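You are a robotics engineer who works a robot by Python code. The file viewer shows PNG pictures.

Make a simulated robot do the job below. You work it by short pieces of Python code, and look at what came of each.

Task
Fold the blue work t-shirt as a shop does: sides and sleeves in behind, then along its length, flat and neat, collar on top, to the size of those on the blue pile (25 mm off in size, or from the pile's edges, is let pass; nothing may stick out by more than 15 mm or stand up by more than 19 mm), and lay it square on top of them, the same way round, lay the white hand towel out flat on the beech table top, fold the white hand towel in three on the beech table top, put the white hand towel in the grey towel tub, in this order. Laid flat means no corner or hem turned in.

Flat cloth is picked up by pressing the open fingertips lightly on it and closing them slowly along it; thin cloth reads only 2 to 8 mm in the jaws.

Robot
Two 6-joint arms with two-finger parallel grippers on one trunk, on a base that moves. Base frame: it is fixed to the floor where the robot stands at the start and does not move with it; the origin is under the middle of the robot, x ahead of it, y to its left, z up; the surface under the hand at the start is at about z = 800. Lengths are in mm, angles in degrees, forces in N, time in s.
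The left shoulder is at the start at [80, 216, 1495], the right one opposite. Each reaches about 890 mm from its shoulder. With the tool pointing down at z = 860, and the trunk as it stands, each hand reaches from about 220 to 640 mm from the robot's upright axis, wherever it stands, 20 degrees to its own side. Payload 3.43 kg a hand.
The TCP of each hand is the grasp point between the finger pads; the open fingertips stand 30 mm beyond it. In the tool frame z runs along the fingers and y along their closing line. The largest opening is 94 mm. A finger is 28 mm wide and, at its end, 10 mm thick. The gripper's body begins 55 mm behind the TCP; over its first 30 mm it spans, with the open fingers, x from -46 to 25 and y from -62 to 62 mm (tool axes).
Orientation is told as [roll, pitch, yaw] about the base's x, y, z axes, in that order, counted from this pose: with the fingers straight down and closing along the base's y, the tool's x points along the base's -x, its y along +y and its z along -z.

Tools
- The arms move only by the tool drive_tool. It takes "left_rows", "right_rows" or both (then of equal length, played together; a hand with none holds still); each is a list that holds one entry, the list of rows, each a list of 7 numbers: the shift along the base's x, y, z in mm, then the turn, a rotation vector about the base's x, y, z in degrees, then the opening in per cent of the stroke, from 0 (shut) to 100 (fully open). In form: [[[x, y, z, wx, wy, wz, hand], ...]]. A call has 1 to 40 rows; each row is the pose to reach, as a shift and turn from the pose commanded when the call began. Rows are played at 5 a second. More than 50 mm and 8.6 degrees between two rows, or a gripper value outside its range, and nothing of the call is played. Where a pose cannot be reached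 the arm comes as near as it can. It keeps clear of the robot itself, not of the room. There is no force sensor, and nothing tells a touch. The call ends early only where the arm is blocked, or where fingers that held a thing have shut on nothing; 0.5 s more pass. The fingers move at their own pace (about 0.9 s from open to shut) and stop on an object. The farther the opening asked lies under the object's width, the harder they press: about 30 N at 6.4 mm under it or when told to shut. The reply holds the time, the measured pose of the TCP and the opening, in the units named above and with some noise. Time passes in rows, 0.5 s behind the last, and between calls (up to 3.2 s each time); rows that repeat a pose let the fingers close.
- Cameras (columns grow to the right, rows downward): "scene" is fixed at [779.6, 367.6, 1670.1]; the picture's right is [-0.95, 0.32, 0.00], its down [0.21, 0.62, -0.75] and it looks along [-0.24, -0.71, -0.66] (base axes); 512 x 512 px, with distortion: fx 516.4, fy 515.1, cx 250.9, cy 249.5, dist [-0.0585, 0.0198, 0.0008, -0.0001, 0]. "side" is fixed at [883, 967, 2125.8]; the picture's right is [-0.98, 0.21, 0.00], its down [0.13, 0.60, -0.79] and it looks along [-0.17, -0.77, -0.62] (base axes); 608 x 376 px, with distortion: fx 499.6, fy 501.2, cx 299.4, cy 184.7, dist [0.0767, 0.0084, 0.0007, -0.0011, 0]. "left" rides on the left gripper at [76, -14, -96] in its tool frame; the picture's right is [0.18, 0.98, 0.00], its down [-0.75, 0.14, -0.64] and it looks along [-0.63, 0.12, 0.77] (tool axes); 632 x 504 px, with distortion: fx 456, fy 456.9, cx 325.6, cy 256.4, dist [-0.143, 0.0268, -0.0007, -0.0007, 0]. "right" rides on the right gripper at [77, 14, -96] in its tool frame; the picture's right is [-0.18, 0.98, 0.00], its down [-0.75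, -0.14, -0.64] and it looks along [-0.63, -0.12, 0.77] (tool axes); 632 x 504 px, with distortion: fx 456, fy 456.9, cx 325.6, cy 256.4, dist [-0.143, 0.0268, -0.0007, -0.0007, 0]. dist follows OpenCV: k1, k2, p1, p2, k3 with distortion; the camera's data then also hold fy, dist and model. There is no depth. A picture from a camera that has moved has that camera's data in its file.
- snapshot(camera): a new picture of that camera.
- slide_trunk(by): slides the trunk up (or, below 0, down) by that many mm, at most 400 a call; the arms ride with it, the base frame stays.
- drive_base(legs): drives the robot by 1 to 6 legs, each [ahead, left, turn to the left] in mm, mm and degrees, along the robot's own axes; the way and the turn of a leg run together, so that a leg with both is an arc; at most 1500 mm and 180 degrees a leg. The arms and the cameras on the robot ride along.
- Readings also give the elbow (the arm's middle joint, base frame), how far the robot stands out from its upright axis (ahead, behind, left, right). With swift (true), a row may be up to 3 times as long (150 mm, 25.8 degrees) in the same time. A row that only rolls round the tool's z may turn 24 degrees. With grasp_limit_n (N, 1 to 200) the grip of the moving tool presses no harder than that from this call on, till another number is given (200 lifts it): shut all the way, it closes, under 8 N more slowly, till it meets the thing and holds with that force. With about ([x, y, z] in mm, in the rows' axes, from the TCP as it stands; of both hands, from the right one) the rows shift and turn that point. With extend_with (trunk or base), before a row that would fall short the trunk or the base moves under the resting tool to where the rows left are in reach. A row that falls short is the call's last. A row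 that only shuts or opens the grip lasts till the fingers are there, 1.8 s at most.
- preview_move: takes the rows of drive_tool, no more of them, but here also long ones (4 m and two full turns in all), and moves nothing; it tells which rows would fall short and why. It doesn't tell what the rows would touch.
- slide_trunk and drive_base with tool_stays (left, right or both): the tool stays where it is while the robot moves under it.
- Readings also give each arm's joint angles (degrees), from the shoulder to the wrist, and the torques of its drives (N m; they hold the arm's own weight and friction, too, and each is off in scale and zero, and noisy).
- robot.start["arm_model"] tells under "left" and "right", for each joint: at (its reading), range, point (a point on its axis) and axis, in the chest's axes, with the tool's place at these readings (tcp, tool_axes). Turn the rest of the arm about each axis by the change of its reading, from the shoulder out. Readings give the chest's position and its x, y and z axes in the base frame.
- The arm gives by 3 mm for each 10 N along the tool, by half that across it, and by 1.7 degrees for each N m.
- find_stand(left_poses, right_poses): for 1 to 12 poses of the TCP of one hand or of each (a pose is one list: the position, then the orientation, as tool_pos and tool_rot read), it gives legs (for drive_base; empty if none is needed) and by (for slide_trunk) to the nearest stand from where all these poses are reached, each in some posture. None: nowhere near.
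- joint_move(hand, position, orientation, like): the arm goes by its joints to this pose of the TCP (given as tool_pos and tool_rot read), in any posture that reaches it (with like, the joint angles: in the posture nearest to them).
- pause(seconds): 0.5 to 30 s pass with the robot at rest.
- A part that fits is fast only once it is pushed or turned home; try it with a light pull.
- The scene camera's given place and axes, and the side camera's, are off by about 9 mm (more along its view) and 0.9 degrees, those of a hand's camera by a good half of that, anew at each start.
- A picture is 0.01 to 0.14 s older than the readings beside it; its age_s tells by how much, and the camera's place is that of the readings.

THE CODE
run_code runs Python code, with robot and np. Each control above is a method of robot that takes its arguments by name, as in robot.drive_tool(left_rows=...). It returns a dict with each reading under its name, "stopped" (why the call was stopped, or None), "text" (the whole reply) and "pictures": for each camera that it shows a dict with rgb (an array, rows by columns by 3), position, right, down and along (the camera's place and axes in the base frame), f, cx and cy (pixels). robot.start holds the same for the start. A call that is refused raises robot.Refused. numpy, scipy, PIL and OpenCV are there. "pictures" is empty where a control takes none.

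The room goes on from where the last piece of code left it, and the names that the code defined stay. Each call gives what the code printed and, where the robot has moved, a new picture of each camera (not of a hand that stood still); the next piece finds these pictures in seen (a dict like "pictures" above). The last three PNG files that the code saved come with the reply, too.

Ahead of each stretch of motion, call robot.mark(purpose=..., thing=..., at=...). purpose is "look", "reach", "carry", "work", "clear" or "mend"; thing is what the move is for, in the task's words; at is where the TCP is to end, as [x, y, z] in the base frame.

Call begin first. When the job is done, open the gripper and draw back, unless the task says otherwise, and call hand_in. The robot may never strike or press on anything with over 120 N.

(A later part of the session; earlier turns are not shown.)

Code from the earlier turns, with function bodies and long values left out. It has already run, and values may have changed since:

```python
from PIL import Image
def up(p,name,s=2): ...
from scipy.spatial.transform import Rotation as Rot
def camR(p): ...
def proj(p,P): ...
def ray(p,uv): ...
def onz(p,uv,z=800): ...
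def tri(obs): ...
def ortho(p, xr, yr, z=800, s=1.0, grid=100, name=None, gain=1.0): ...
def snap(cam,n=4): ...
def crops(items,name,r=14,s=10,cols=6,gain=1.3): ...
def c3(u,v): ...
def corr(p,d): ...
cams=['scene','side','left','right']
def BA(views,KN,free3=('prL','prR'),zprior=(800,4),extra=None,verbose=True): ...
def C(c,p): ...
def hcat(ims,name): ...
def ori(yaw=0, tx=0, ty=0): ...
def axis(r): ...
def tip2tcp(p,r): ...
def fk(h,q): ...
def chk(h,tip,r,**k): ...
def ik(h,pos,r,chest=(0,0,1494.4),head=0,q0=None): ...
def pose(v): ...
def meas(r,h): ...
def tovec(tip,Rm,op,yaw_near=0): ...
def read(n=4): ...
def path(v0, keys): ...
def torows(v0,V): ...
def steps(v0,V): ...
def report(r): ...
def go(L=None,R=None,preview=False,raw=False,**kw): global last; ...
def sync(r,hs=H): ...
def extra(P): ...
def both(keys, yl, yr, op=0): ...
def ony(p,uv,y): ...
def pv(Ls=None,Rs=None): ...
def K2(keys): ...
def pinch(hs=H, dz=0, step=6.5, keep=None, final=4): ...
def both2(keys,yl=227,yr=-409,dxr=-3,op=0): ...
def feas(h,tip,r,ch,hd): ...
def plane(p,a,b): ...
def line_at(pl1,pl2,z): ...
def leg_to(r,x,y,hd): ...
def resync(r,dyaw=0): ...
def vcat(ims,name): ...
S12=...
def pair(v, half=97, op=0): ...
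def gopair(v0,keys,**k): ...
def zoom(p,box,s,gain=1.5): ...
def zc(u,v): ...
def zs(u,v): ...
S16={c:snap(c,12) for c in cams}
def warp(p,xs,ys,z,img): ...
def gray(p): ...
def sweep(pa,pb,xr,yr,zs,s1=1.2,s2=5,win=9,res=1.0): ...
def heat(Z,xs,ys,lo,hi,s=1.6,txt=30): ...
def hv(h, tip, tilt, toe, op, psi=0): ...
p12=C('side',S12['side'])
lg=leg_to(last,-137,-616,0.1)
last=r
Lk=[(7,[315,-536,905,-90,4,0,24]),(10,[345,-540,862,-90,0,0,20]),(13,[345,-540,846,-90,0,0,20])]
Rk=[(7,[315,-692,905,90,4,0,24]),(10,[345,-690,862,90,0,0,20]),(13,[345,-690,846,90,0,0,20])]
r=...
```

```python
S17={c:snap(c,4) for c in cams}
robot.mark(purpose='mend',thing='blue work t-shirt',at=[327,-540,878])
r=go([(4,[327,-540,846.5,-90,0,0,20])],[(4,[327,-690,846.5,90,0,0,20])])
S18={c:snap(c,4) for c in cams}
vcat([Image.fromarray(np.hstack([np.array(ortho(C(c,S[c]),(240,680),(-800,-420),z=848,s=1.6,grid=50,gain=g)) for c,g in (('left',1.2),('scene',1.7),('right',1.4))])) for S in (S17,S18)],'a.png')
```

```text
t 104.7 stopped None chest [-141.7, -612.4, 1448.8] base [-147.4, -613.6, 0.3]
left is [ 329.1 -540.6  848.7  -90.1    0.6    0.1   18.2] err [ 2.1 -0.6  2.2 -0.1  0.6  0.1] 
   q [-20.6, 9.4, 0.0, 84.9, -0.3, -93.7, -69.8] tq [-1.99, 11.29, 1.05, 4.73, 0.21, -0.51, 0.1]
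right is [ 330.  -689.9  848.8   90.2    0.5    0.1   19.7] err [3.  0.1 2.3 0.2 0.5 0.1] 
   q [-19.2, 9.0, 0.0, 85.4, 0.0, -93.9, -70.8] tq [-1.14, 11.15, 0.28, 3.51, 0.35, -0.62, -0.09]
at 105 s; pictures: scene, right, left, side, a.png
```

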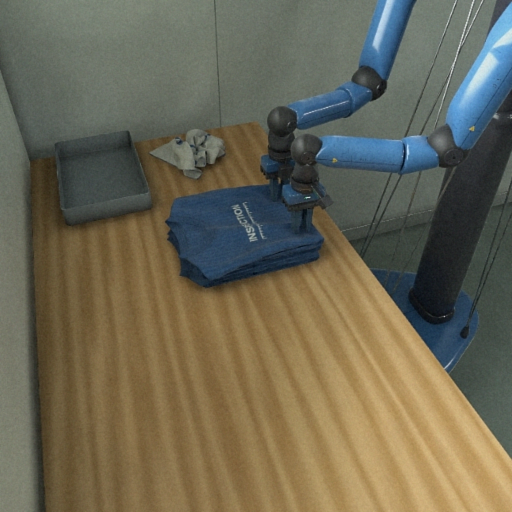

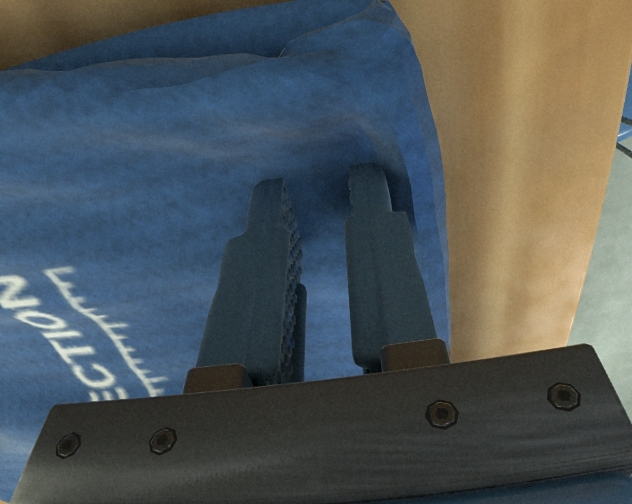

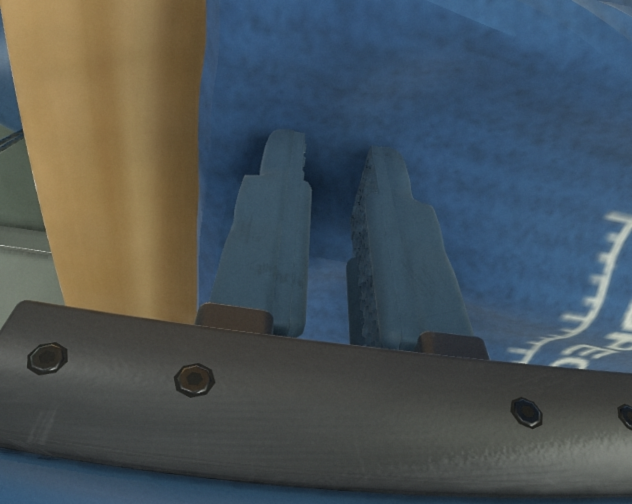

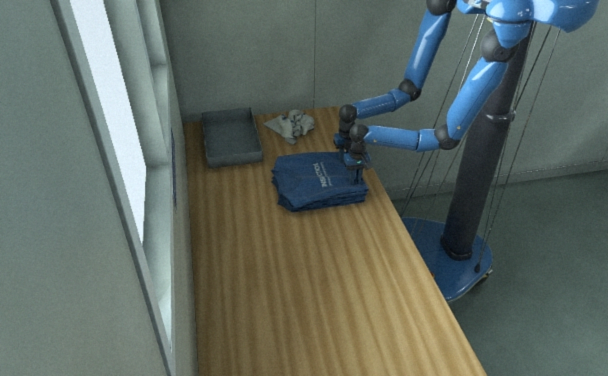

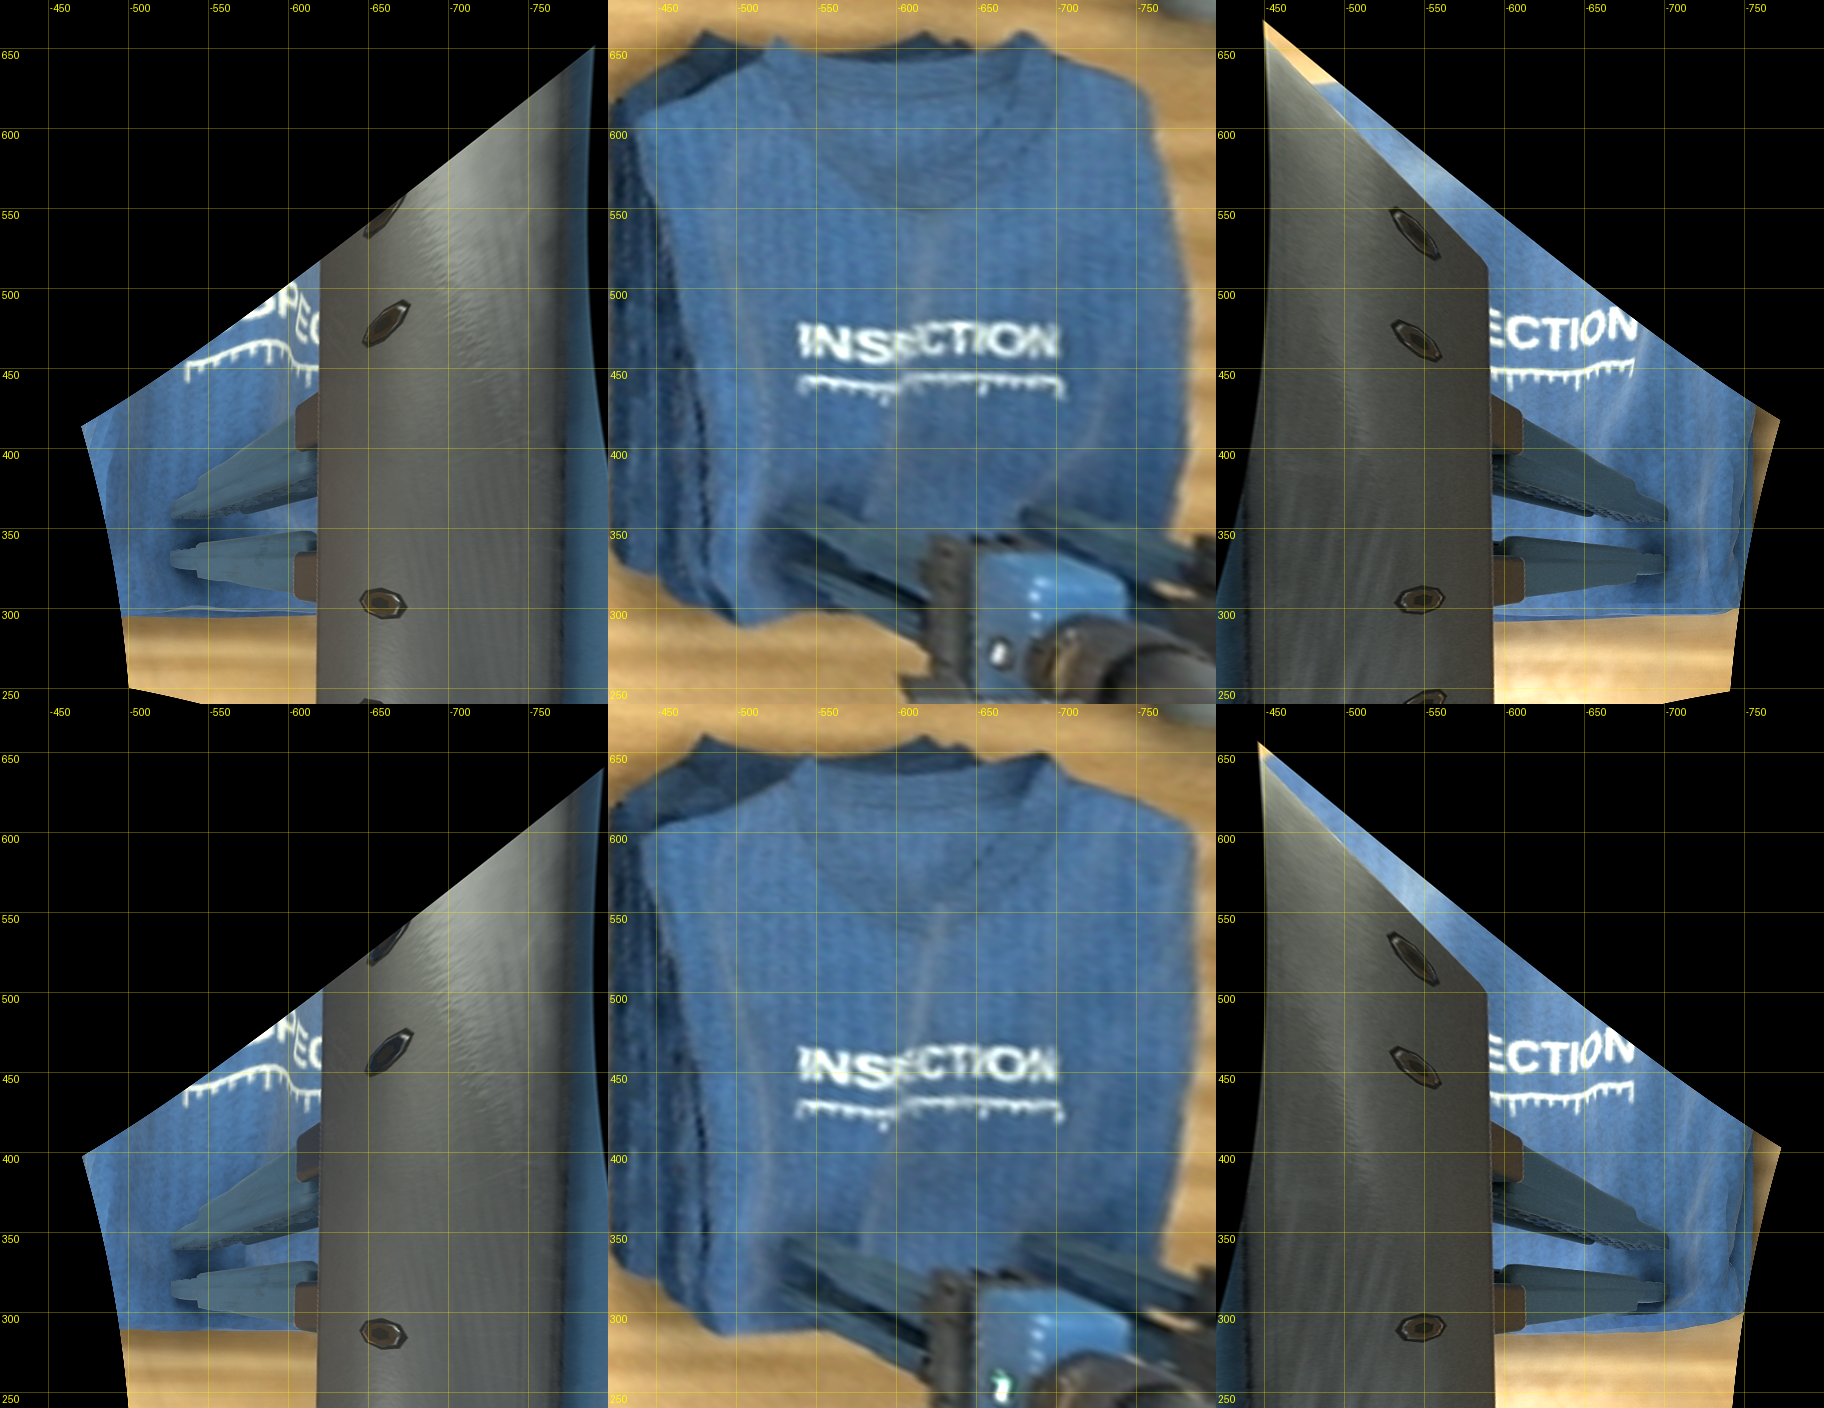

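```python
S18={c:snap(c,8) for c in cams}
vcat([zoom(S['scene'],(160,205,340,295),8,2.0) for S in (S17,S18)],'a.png')
vcat([zoom(S['right'],(200,0,560,150),4,1.6) for S in (S17,S18)],'b.png')
```

```text
at 105 s; pictures: a.png, b.png
```

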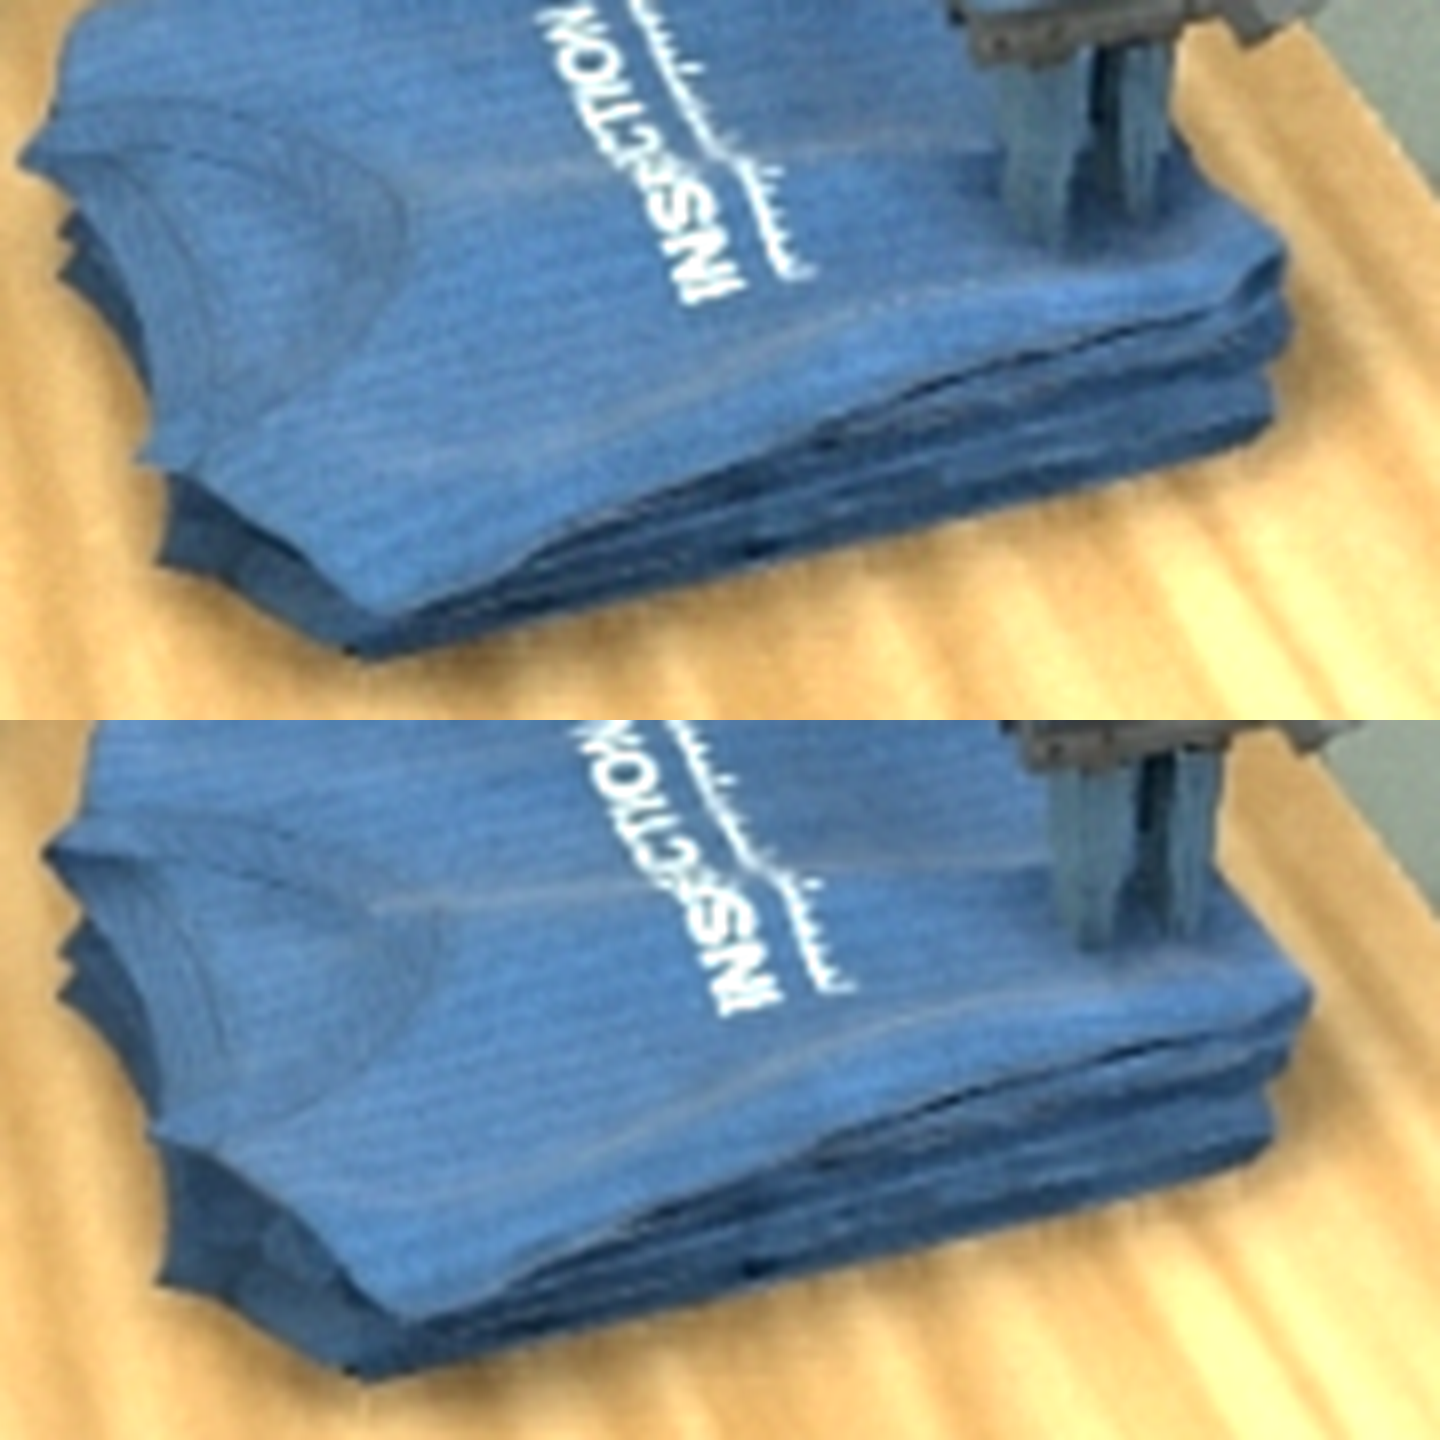

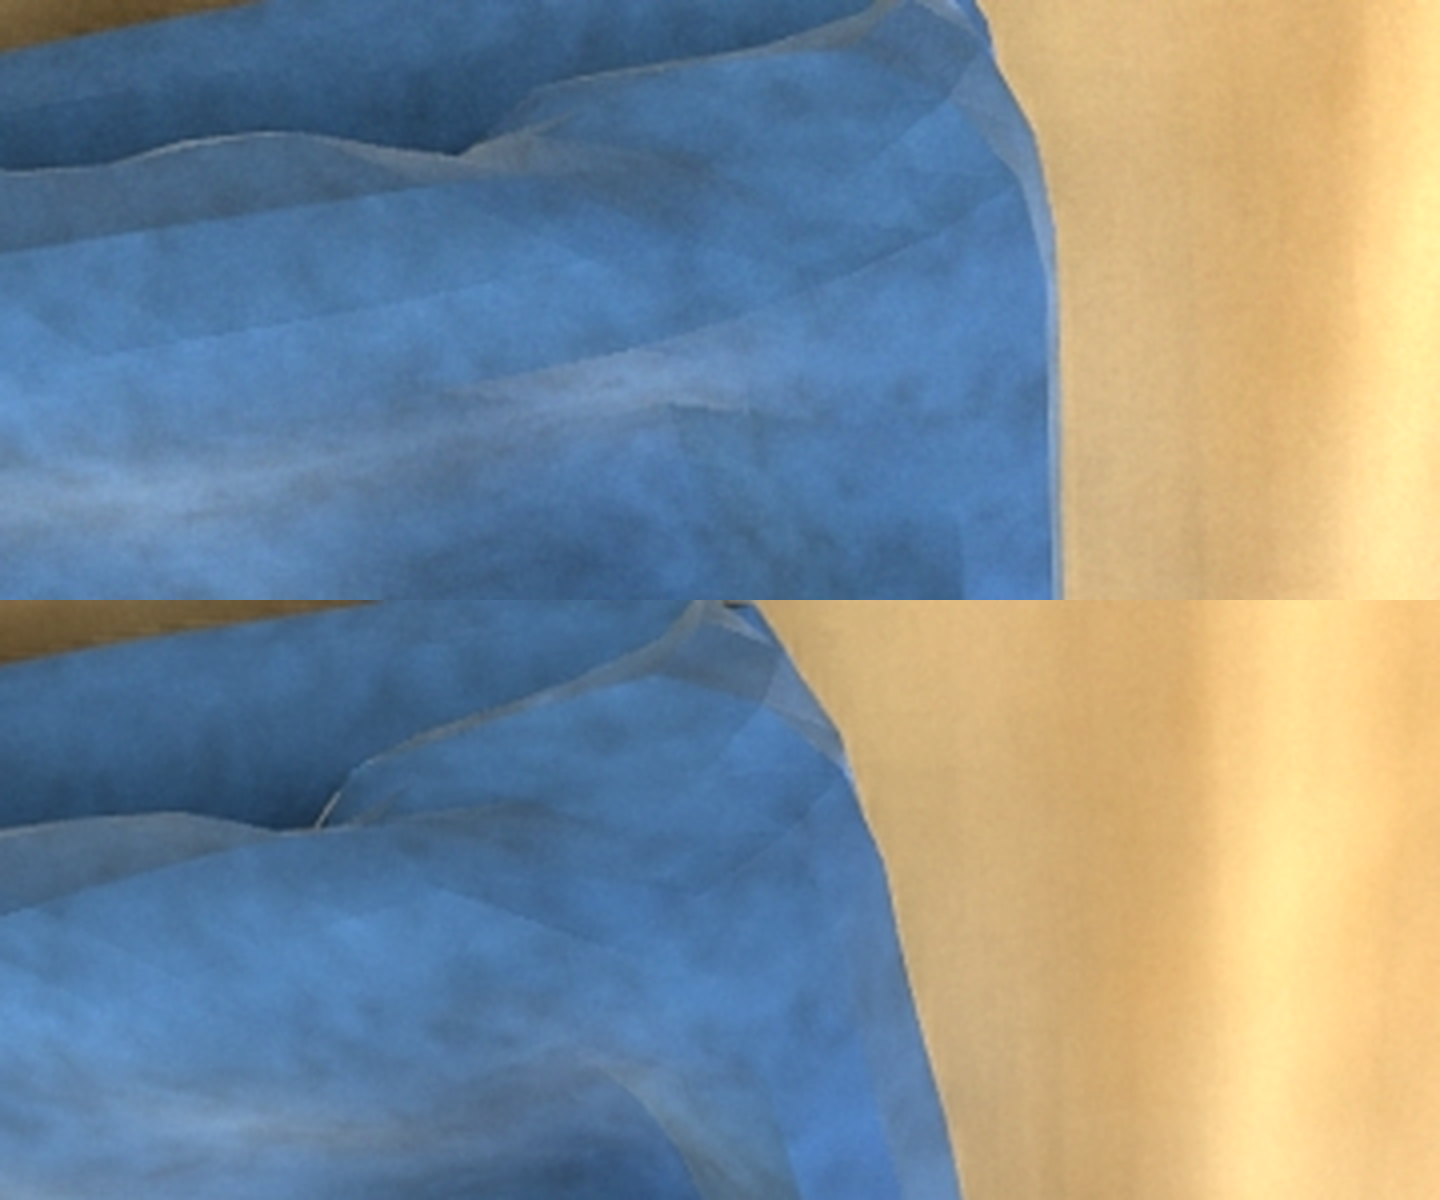

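```python
robot.mark(purpose='mend',thing='blue work t-shirt',at=[598,-488,878])
Lk=[(3,[330,-540,872,-90,0,0,22]),(10,[395,-540,915,-135,0,0,32]),(17,[456,-540,905,-180,0,0,40])]
Rk=[(3,[330,-690,872,90,0,0,22]),(10,[310,-820,945,70,0,0,36]),(17,[288,-940,960,50,0,0,50])]
r=go(Lk,Rk,preview=True)
if 'every row' in r['text']:
    r=go(Lk,Rk)
    x0,y0,h0=last['robot x, y, heading']; cx,cy,_=last['chest position']
    r=robot.drive_base(legs=[[-cx,-560-cy,0]]); r=robot.pause(seconds=0.5); resync(r); last=r; print(r['chest position'])
    S19={c:snap(c,6) for c in cams}
    hcat([ortho(C(c,S19[c]),(480,700),(-640,-400),z=843,s=3.5,grid=25,gain=g) for c,g in (('left',1.3),('scene',1.8))],'a.png')
```

```text
rows 17 {'left': array([13.4,  8.5]), 'right': array([27.3,  3.8])}
every row is in reach
t 109.2 stopped None chest [-141.5, -612.4, 1448.7] base [-147.3, -613.6, 0.3]
left is [ 456.2 -540.   904.9 -179.9   -0.2    0.1   41.1] err [ 0.2 -0.  -0.1  0.1 -0.2  0.1] 
   q [-15.7, 31.2, 0.0, 62.2, -0.1, -93.6, -164.4] tq [-1.72, 21.14, 1.16, 6.81, 0.02, -0.05, 0.13]
right is [ 289.1 -940.3  957.9   50.     0.4   -0.    50.8] err [ 1.1 -0.3 -2.1 -0.   0.4 -0. ] 
   q [18.1, 4.2, 0.0, 111.2, 0.1, -115.1, -67.8] tq [-0.52, 13.27, 0.42, 5.34, -0.03, -0.04, -0.1]
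{'left': array([ 596.4, -487.5,  905.2, -179.8,   -0.2,    0.1,   40. ]), 'right': array([ 430.1, -887.5,  957.9,   50. ,    0.4,   -0. ,   50. ])}
[-0.6, -559.7, 1448.7]
at 112 s; pictures: scene, right, left, side, a.png
```

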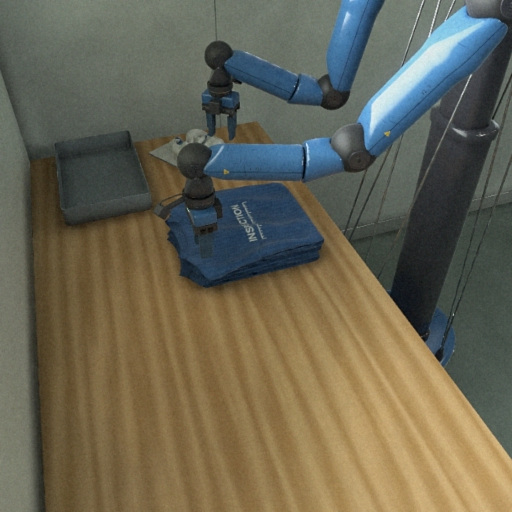

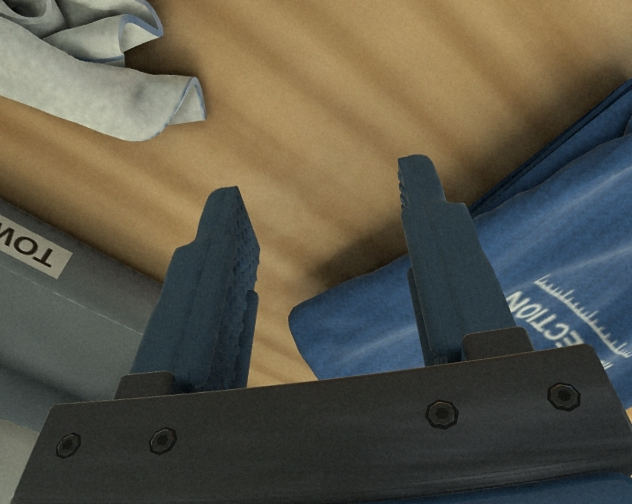

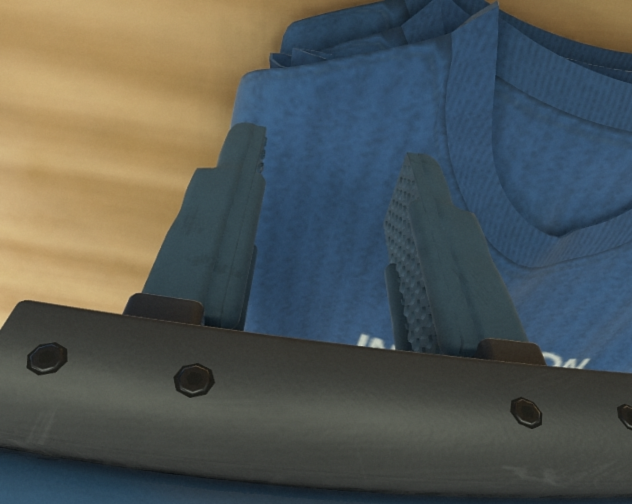

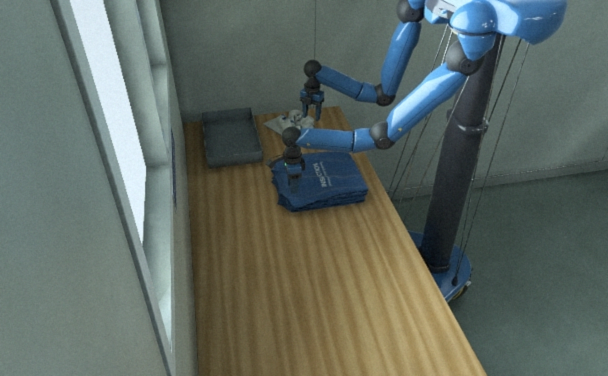

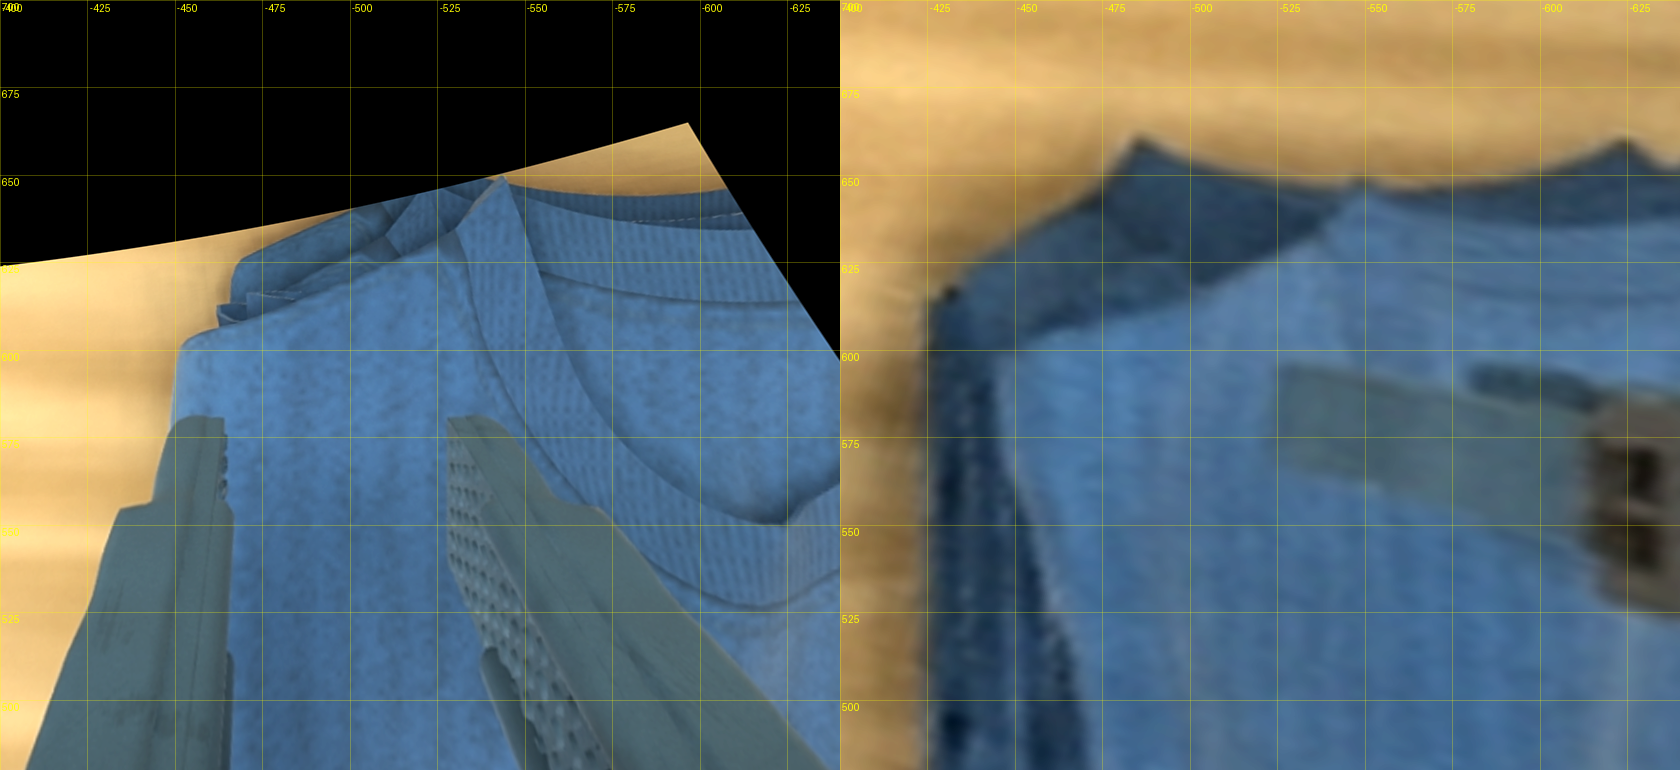

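```python
robot.mark(purpose='mend',thing='blue work t-shirt',at=[602,-490,873])
r=go([(5,[602,-490,853,-180,0,0,40]),(8,[602,-490,842.5,-180,0,0,40])])
```

```text
t 114.1 stopped None chest [-1.6, -559.2, 1448.8] base [-3.6, -558.8, 0.2]
left is [ 602.7 -489.7  846.  -179.9    0.3   -0.3   39.6] err [ 0.7  0.3  3.5  0.1  0.3 -0.3] 
   q [-15.7, 34.7, 0.0, 45.3, 0.2, -79.7, -164.5] tq [-2.15, 17.94, 1.06, 4.8, 0.15, 0.16, 0.09]
right is [ 429.4 -887.   958.1   50.     0.4   -0.    50.8] err [-0.7  0.5  0.2  0.   0.   0. ] 
   q [18.1, 4.2, 0.0, 111.2, 0.1, -115.1, -67.8] tq [-0.5, 13.32, 0.24, 5.47, -0.01, -0.07, -0.08]
at 114 s; pictures: scene, left, side
```

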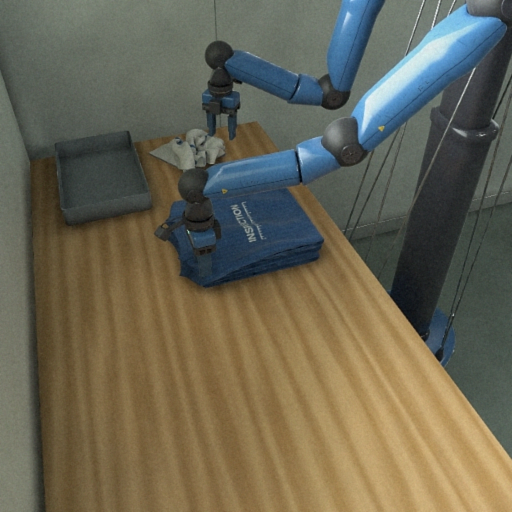

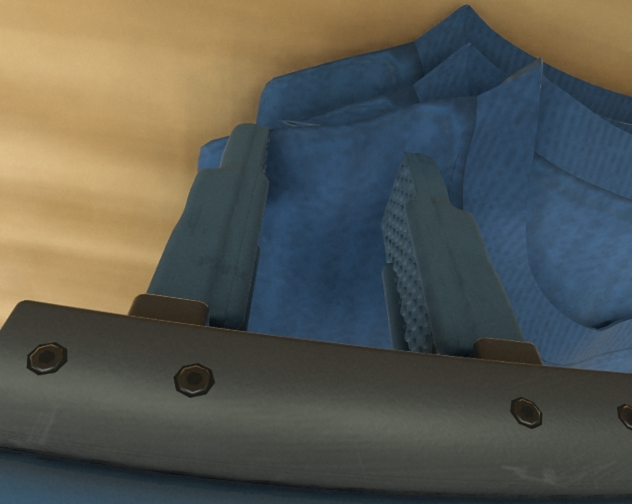

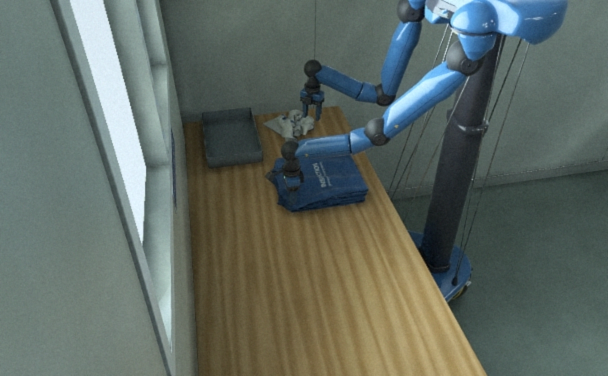

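```python
r=pinch(hs=('left',),dz=2,step=5.5)
S20=snap('left',3)
r=go([(5,[590,-488,895,-175,0,0,0])])
S21={c:snap(c,4) for c in cams}
hcat([zoom(S20,(150,0,500,300),3,1.5),zoom(S21['scene'],(150,190,270,310),7,1.8)],'a.png')
```

```text
t 121.7 stopped None chest [-1.3, -559.7, 1448.7] base [-3.6, -558.9, 0.2]
left is [ 602.5 -490.1  846.8 -180.     0.2   -0.     7.8] err [ 0.5 -0.1  2.3  0.   0.2 -0. ] 
   q [-15.8, 34.8, 0.0, 45.5, -0.1, -80.1, -164.4] tq [-2.01, 19.22, 1.12, 4.99, 0.18, 0.0, 0.12]
right is [ 429.6 -887.6  958.1   50.     0.4   -0.    50.8] err [-0.5 -0.1  0.2  0.   0.   0. ] 
   q [18.1, 4.2, 0.0, 111.2, 0.1, -115.1, -67.8] tq [-0.42, 12.97, 0.38, 5.5, 0.02, -0.05, -0.11]
t 123.0 stopped None chest [-0.4, -559.8, 1448.7] base [-3.6, -558.9, 0.2]
left is [ 590.2 -488.1  894.9 -175.2    0.2    0.     7.5] err [ 0.2 -0.1 -0.1 -0.2  0.2  0. ] 
   q [-16.0, 29.7, 0.0, 62.9, -0.1, -92.5, -159.4] tq [-1.63, 21.74, 1.13, 6.92, 0.02, -0.11, 0.16]
right is [ 430.1 -887.7  957.9   50.     0.3    0.    50.8] err [ 0.1 -0.2 -0.   0.  -0.1  0.1] 
   q [18.1, 4.2, 0.0, 111.2, 0.1, -115.1, -67.8] tq [-0.78, 12.87, 0.33, 5.33, -0.01, -0.04, -0.1]
at 123 s; pictures: scene, left, side, a.png
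```

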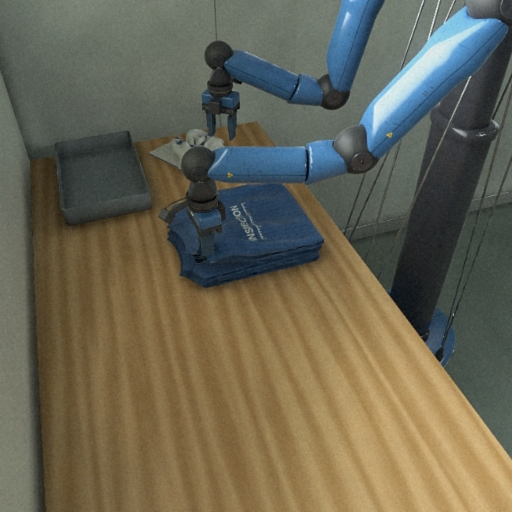

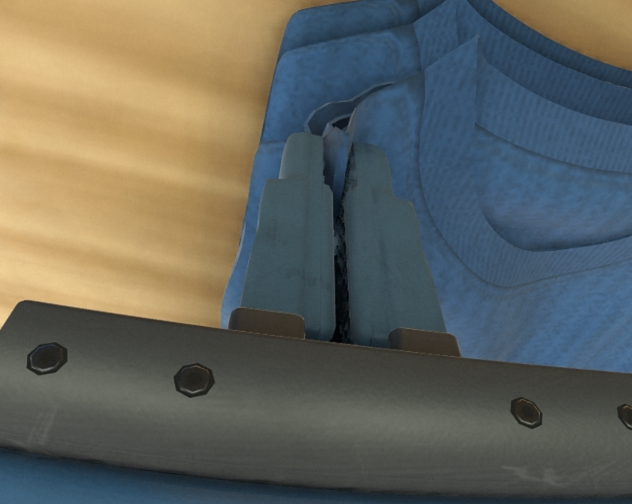

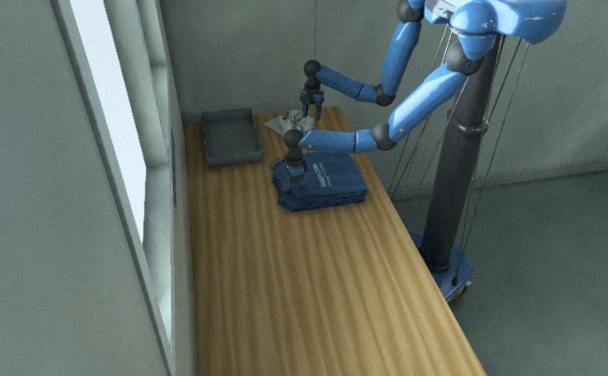

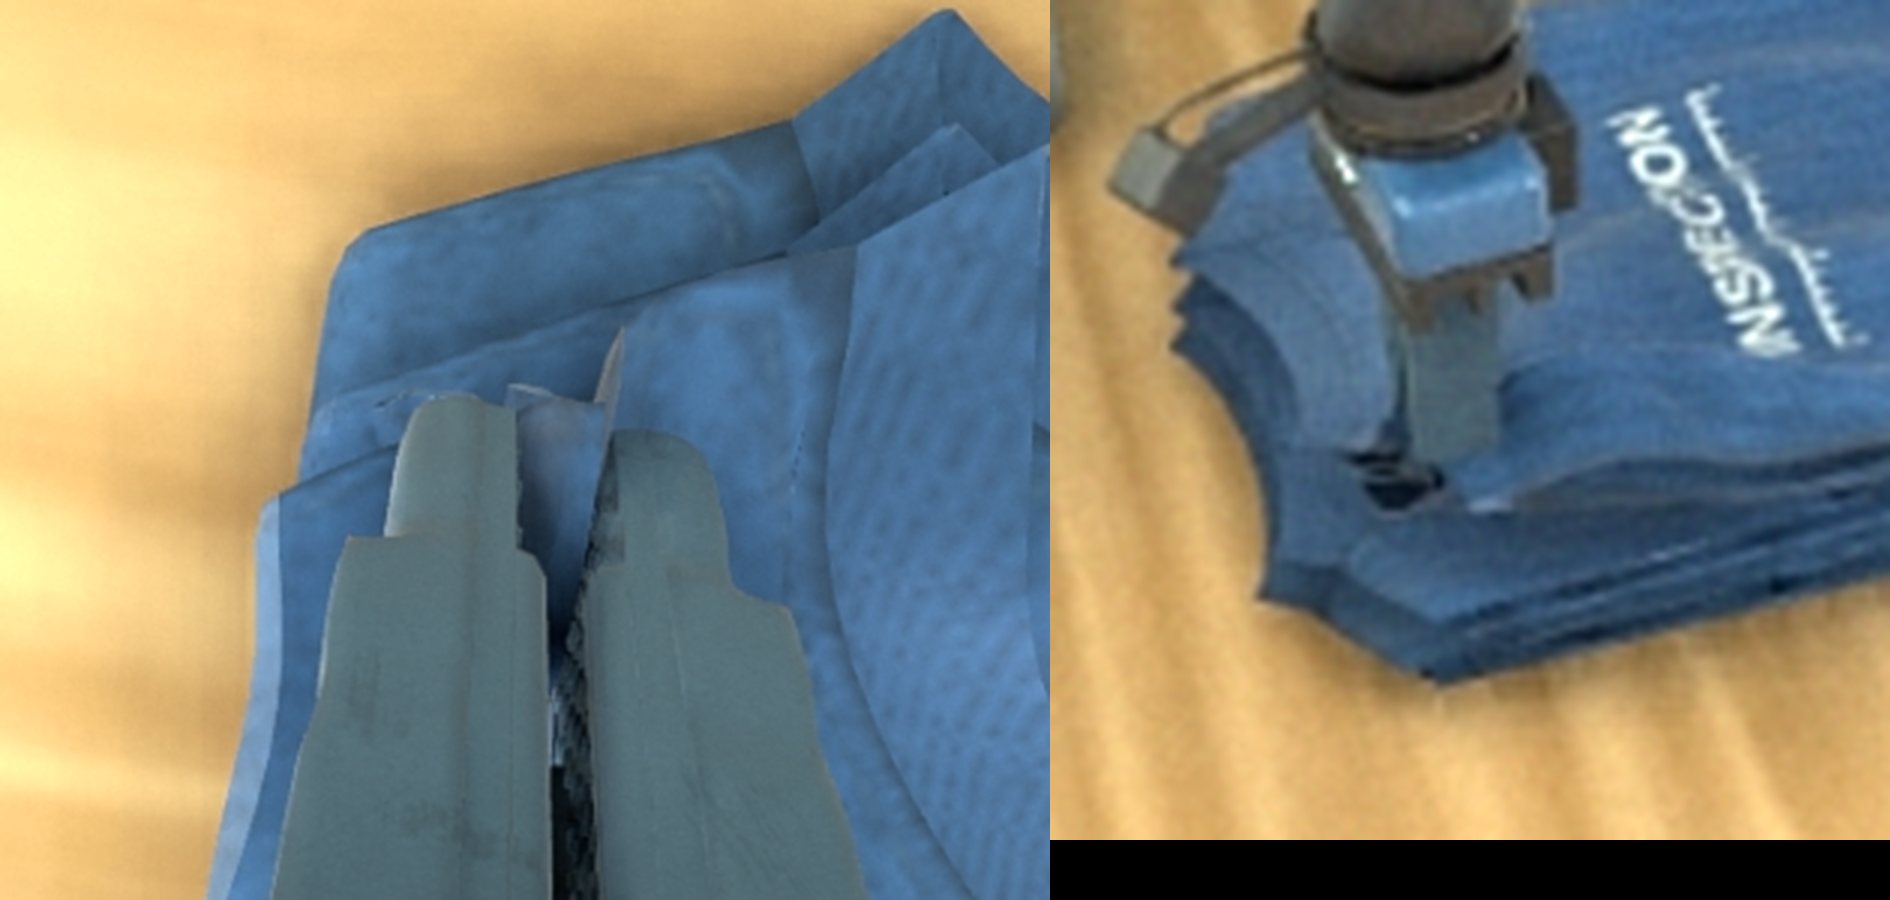

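```python
robot.mark(purpose='mend',thing='blue work t-shirt',at=[390,40,845])
r=robot.drive_base(legs=[[0,330,0]]); resync(r); last=r
Lk=[(6,[530,-80,870,-140,0,0,0]),(12,[440,0,835,-108,0,0,0]),(17,[385,45,814,-90,0,0,0])]
r=go(Lk,None,preview=True)
if 'every row' in r['text']:
    r=go(Lk,None)
    S22={c:snap(c,4) for c in cams}
    ortho(C('scene',S22['scene']),(200,850),(-800,300),z=810,name='a.png',gain=1.6,s=1.5)
    ortho(C('side',S22['side']),(200,850),(-800,300),z=810,name='b.png',gain=1.6,s=1.5)
```

```text
{'left': array([ 589. , -151.8,  894.9, -175.2,    0.1,   -0.2,    0. ]), 'right': array([ 429. , -551.2,  959. ,   50. ,    0.3,   -0.3,   50. ])}
rows 17 {'left': array([22.4,  7.7])}
every row is in reach
t 129.8 stopped None chest [-1.6, -226.6, 1448.7] base [-0.7, -229.5, 0.4]
left is [385.   41.7 814.5 -90.1  -0.1   0.2   6. ] err [ 0.  -3.3  0.5 -0.1 -0.1  0.2] 
   q [9.3, -6.7, 0.0, 97.1, -0.2, -90.4, -99.6] tq [-1.85, 9.71, 1.16, 6.4, -0.16, -0.13, 0.13]
right is [ 429.  -554.4  957.8   50.     0.4   -0.    50.8] err [ 0.  -3.2 -1.2 -0.   0.1  0.2] 
   q [18.1, 4.2, 0.0, 111.2, 0.1, -115.1, -67.8] tq [-0.61, 13.18, 0.31, 5.34, -0.02, -0.04, -0.09]
at 130 s; pictures: scene, right, left, side, a.png, b.png
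```

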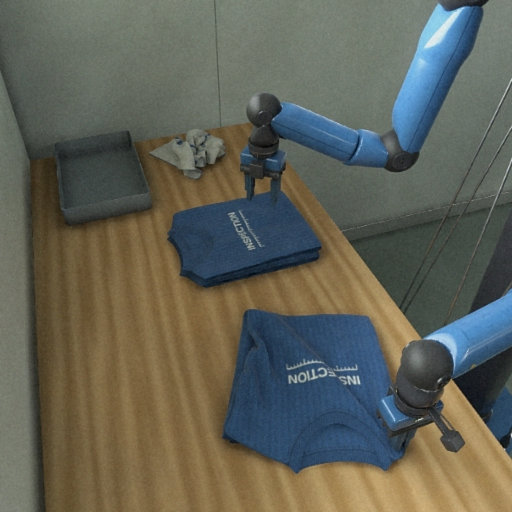

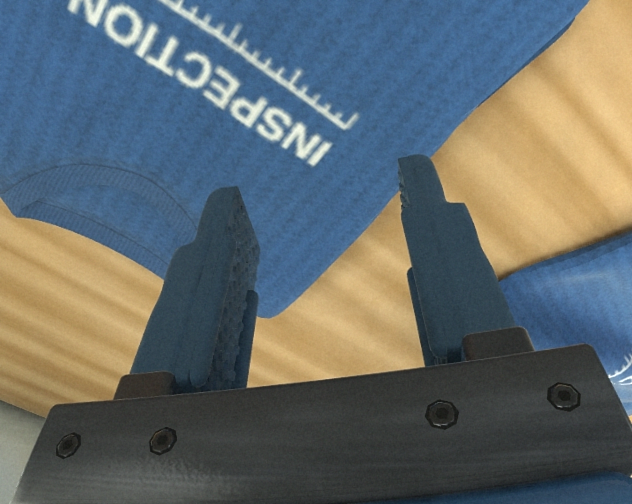

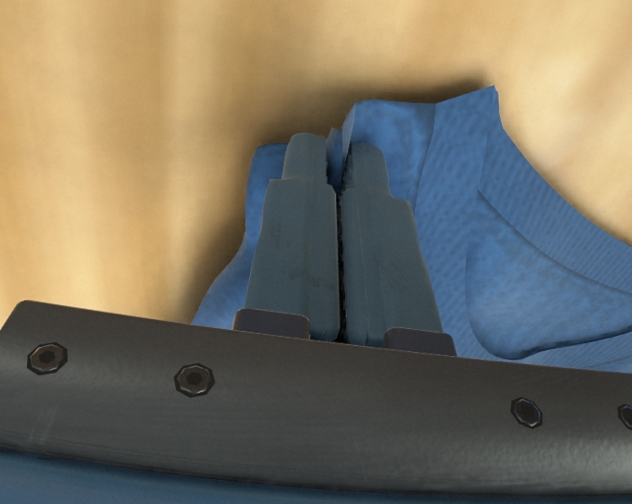

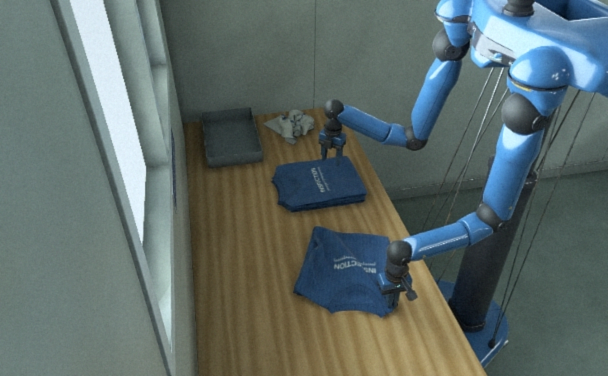

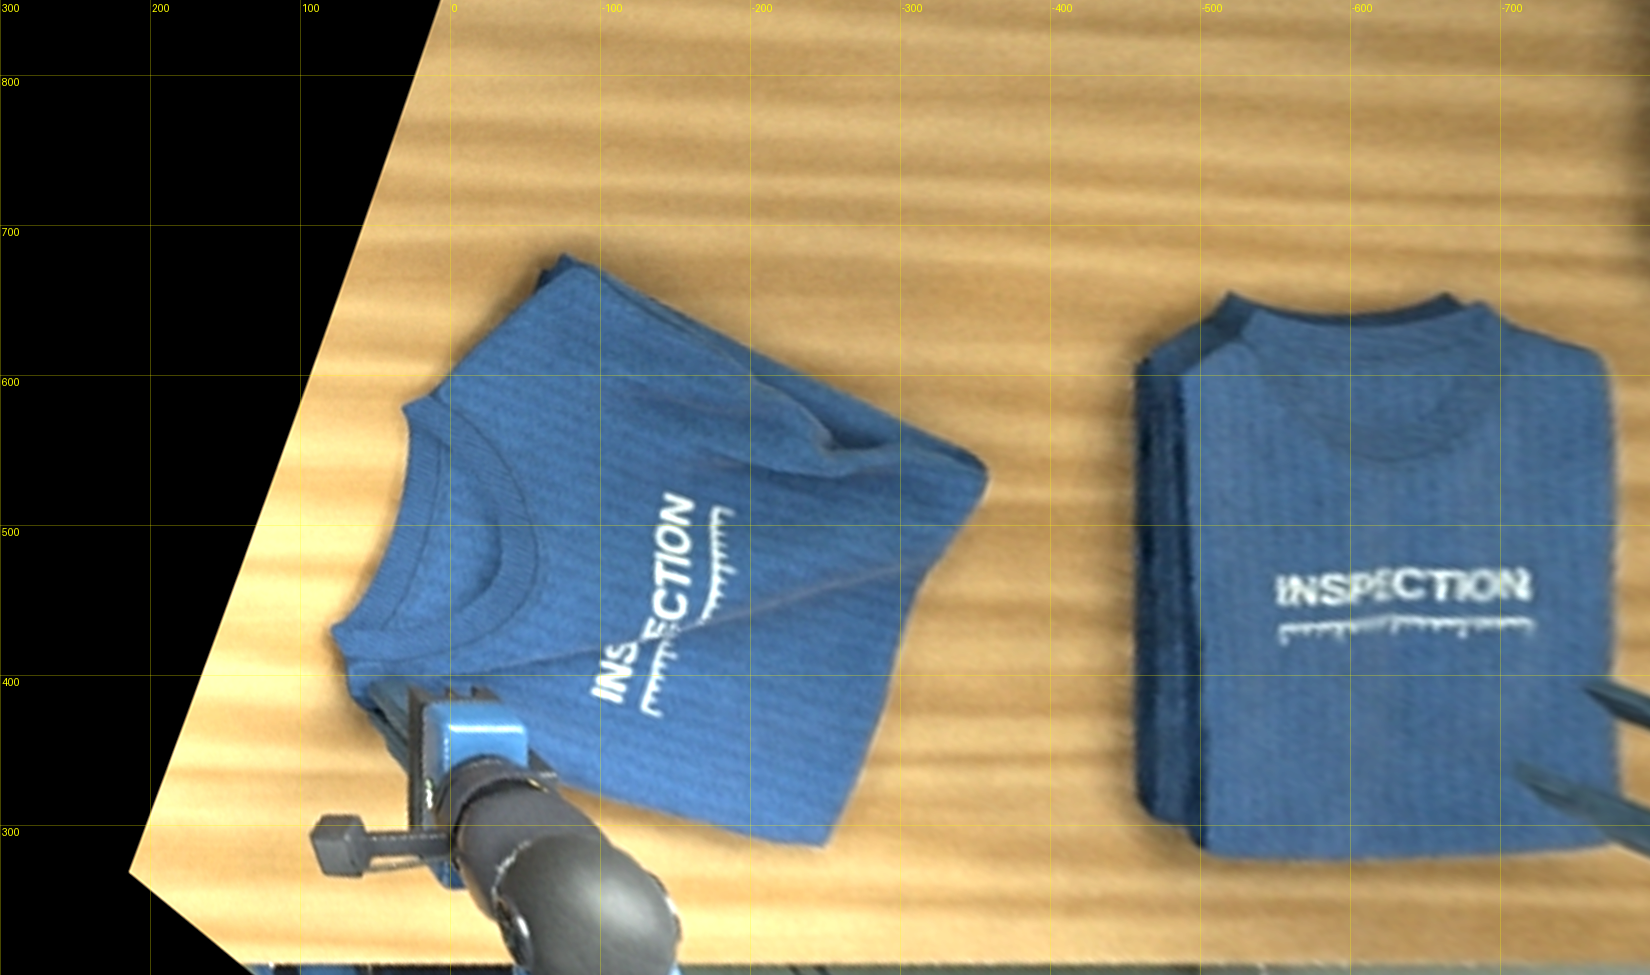

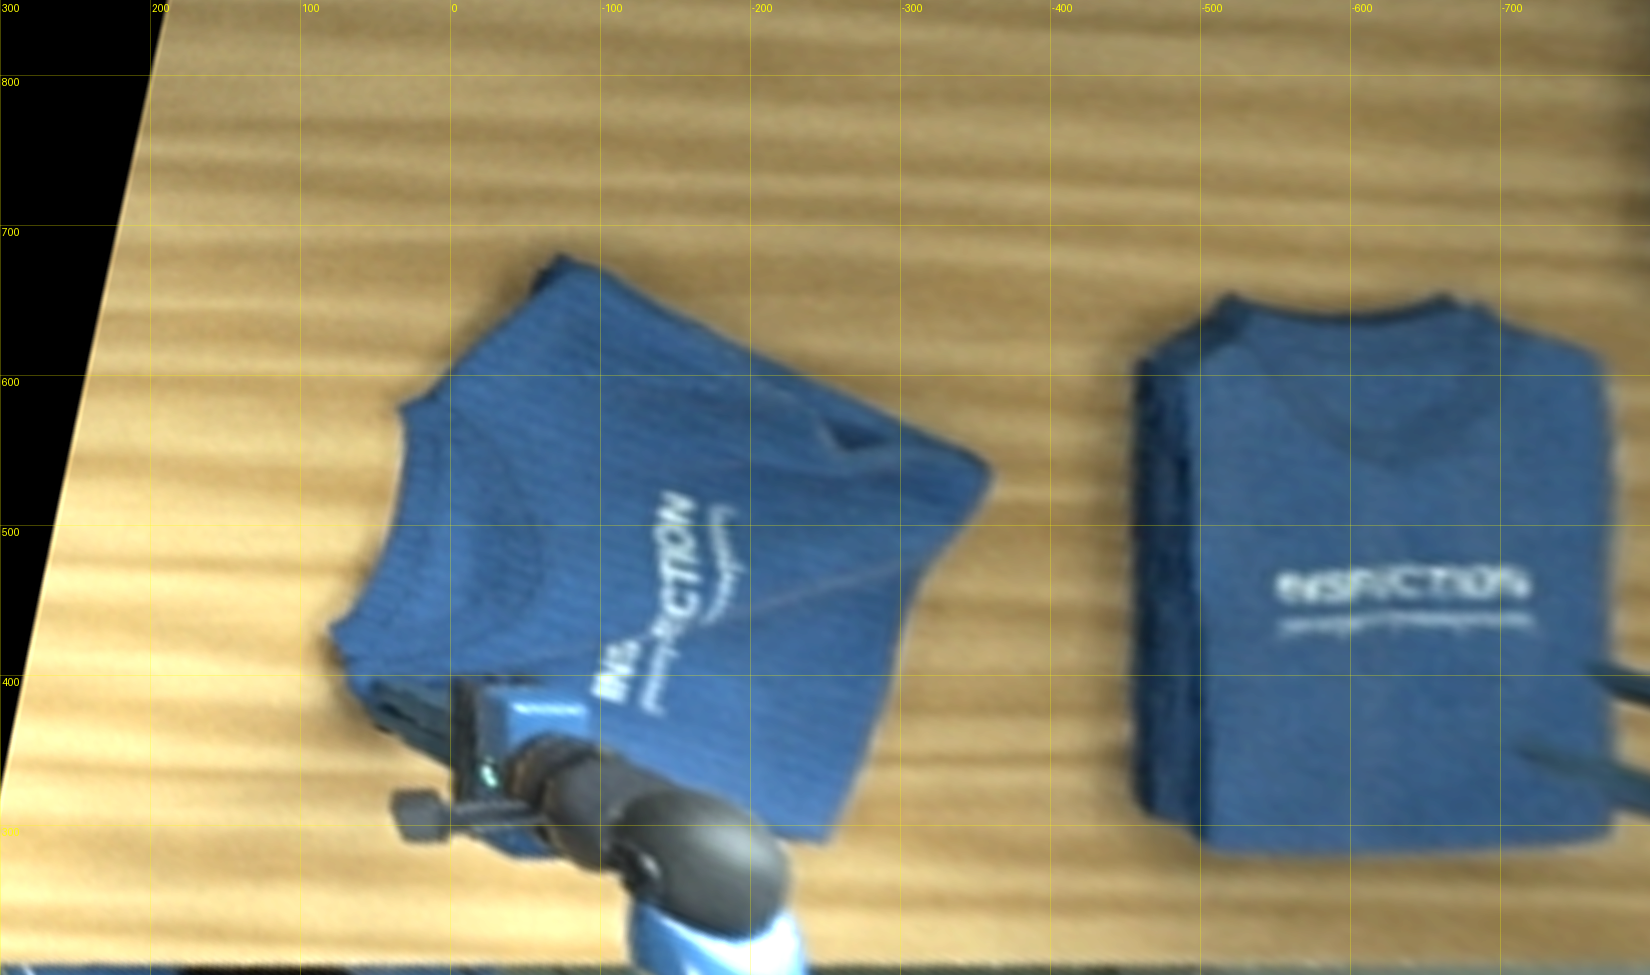

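```python
resync(last)
robot.mark(purpose='mend',thing='blue work t-shirt',at=[400,30,960])
r=go([(8,[400,20,930,-90,0,0,0])],None)
S23={c:snap(c,4) for c in cams}
hcat([zoom(S23['scene'],(210,290,470,500),4,1.6),zoom(S23['side'],(280,200,440,330),5,1.6)],'a.png')
```

```text
{'left': array([385. ,  41.7, 814.5, -90.1,  -0.1,   0.2,   0. ]), 'right': array([ 429. , -554.4,  957.8,   50. ,    0.4,   -0. ,   50. ])}
t 132.0 stopped None chest [-1.6, -226.4, 1448.7] base [-0.7, -229.5, 0.4]
left is [400.6  20.4 929.5 -89.8  -0.1  -0.1   5.1] err [ 0.6  0.4 -0.5  0.2 -0.1 -0.1] 
   q [5.4, -3.4, 0.0, 114.5, 0.1, -111.2, -95.3] tq [-1.98, 10.89, 1.13, 6.81, -0.14, -0.1, 0.2]
right is [ 429.  -554.3  957.9   50.     0.4   -0.    50.8] err [0.  0.1 0.1 0.  0.  0. ] 
   q [18.1, 4.2, 0.0, 111.2, 0.1, -115.1, -67.8] tq [-0.55, 13.03, 0.3, 5.25, 0.0, -0.05, -0.07]
at 132 s; pictures: scene, left, side, a.png
```

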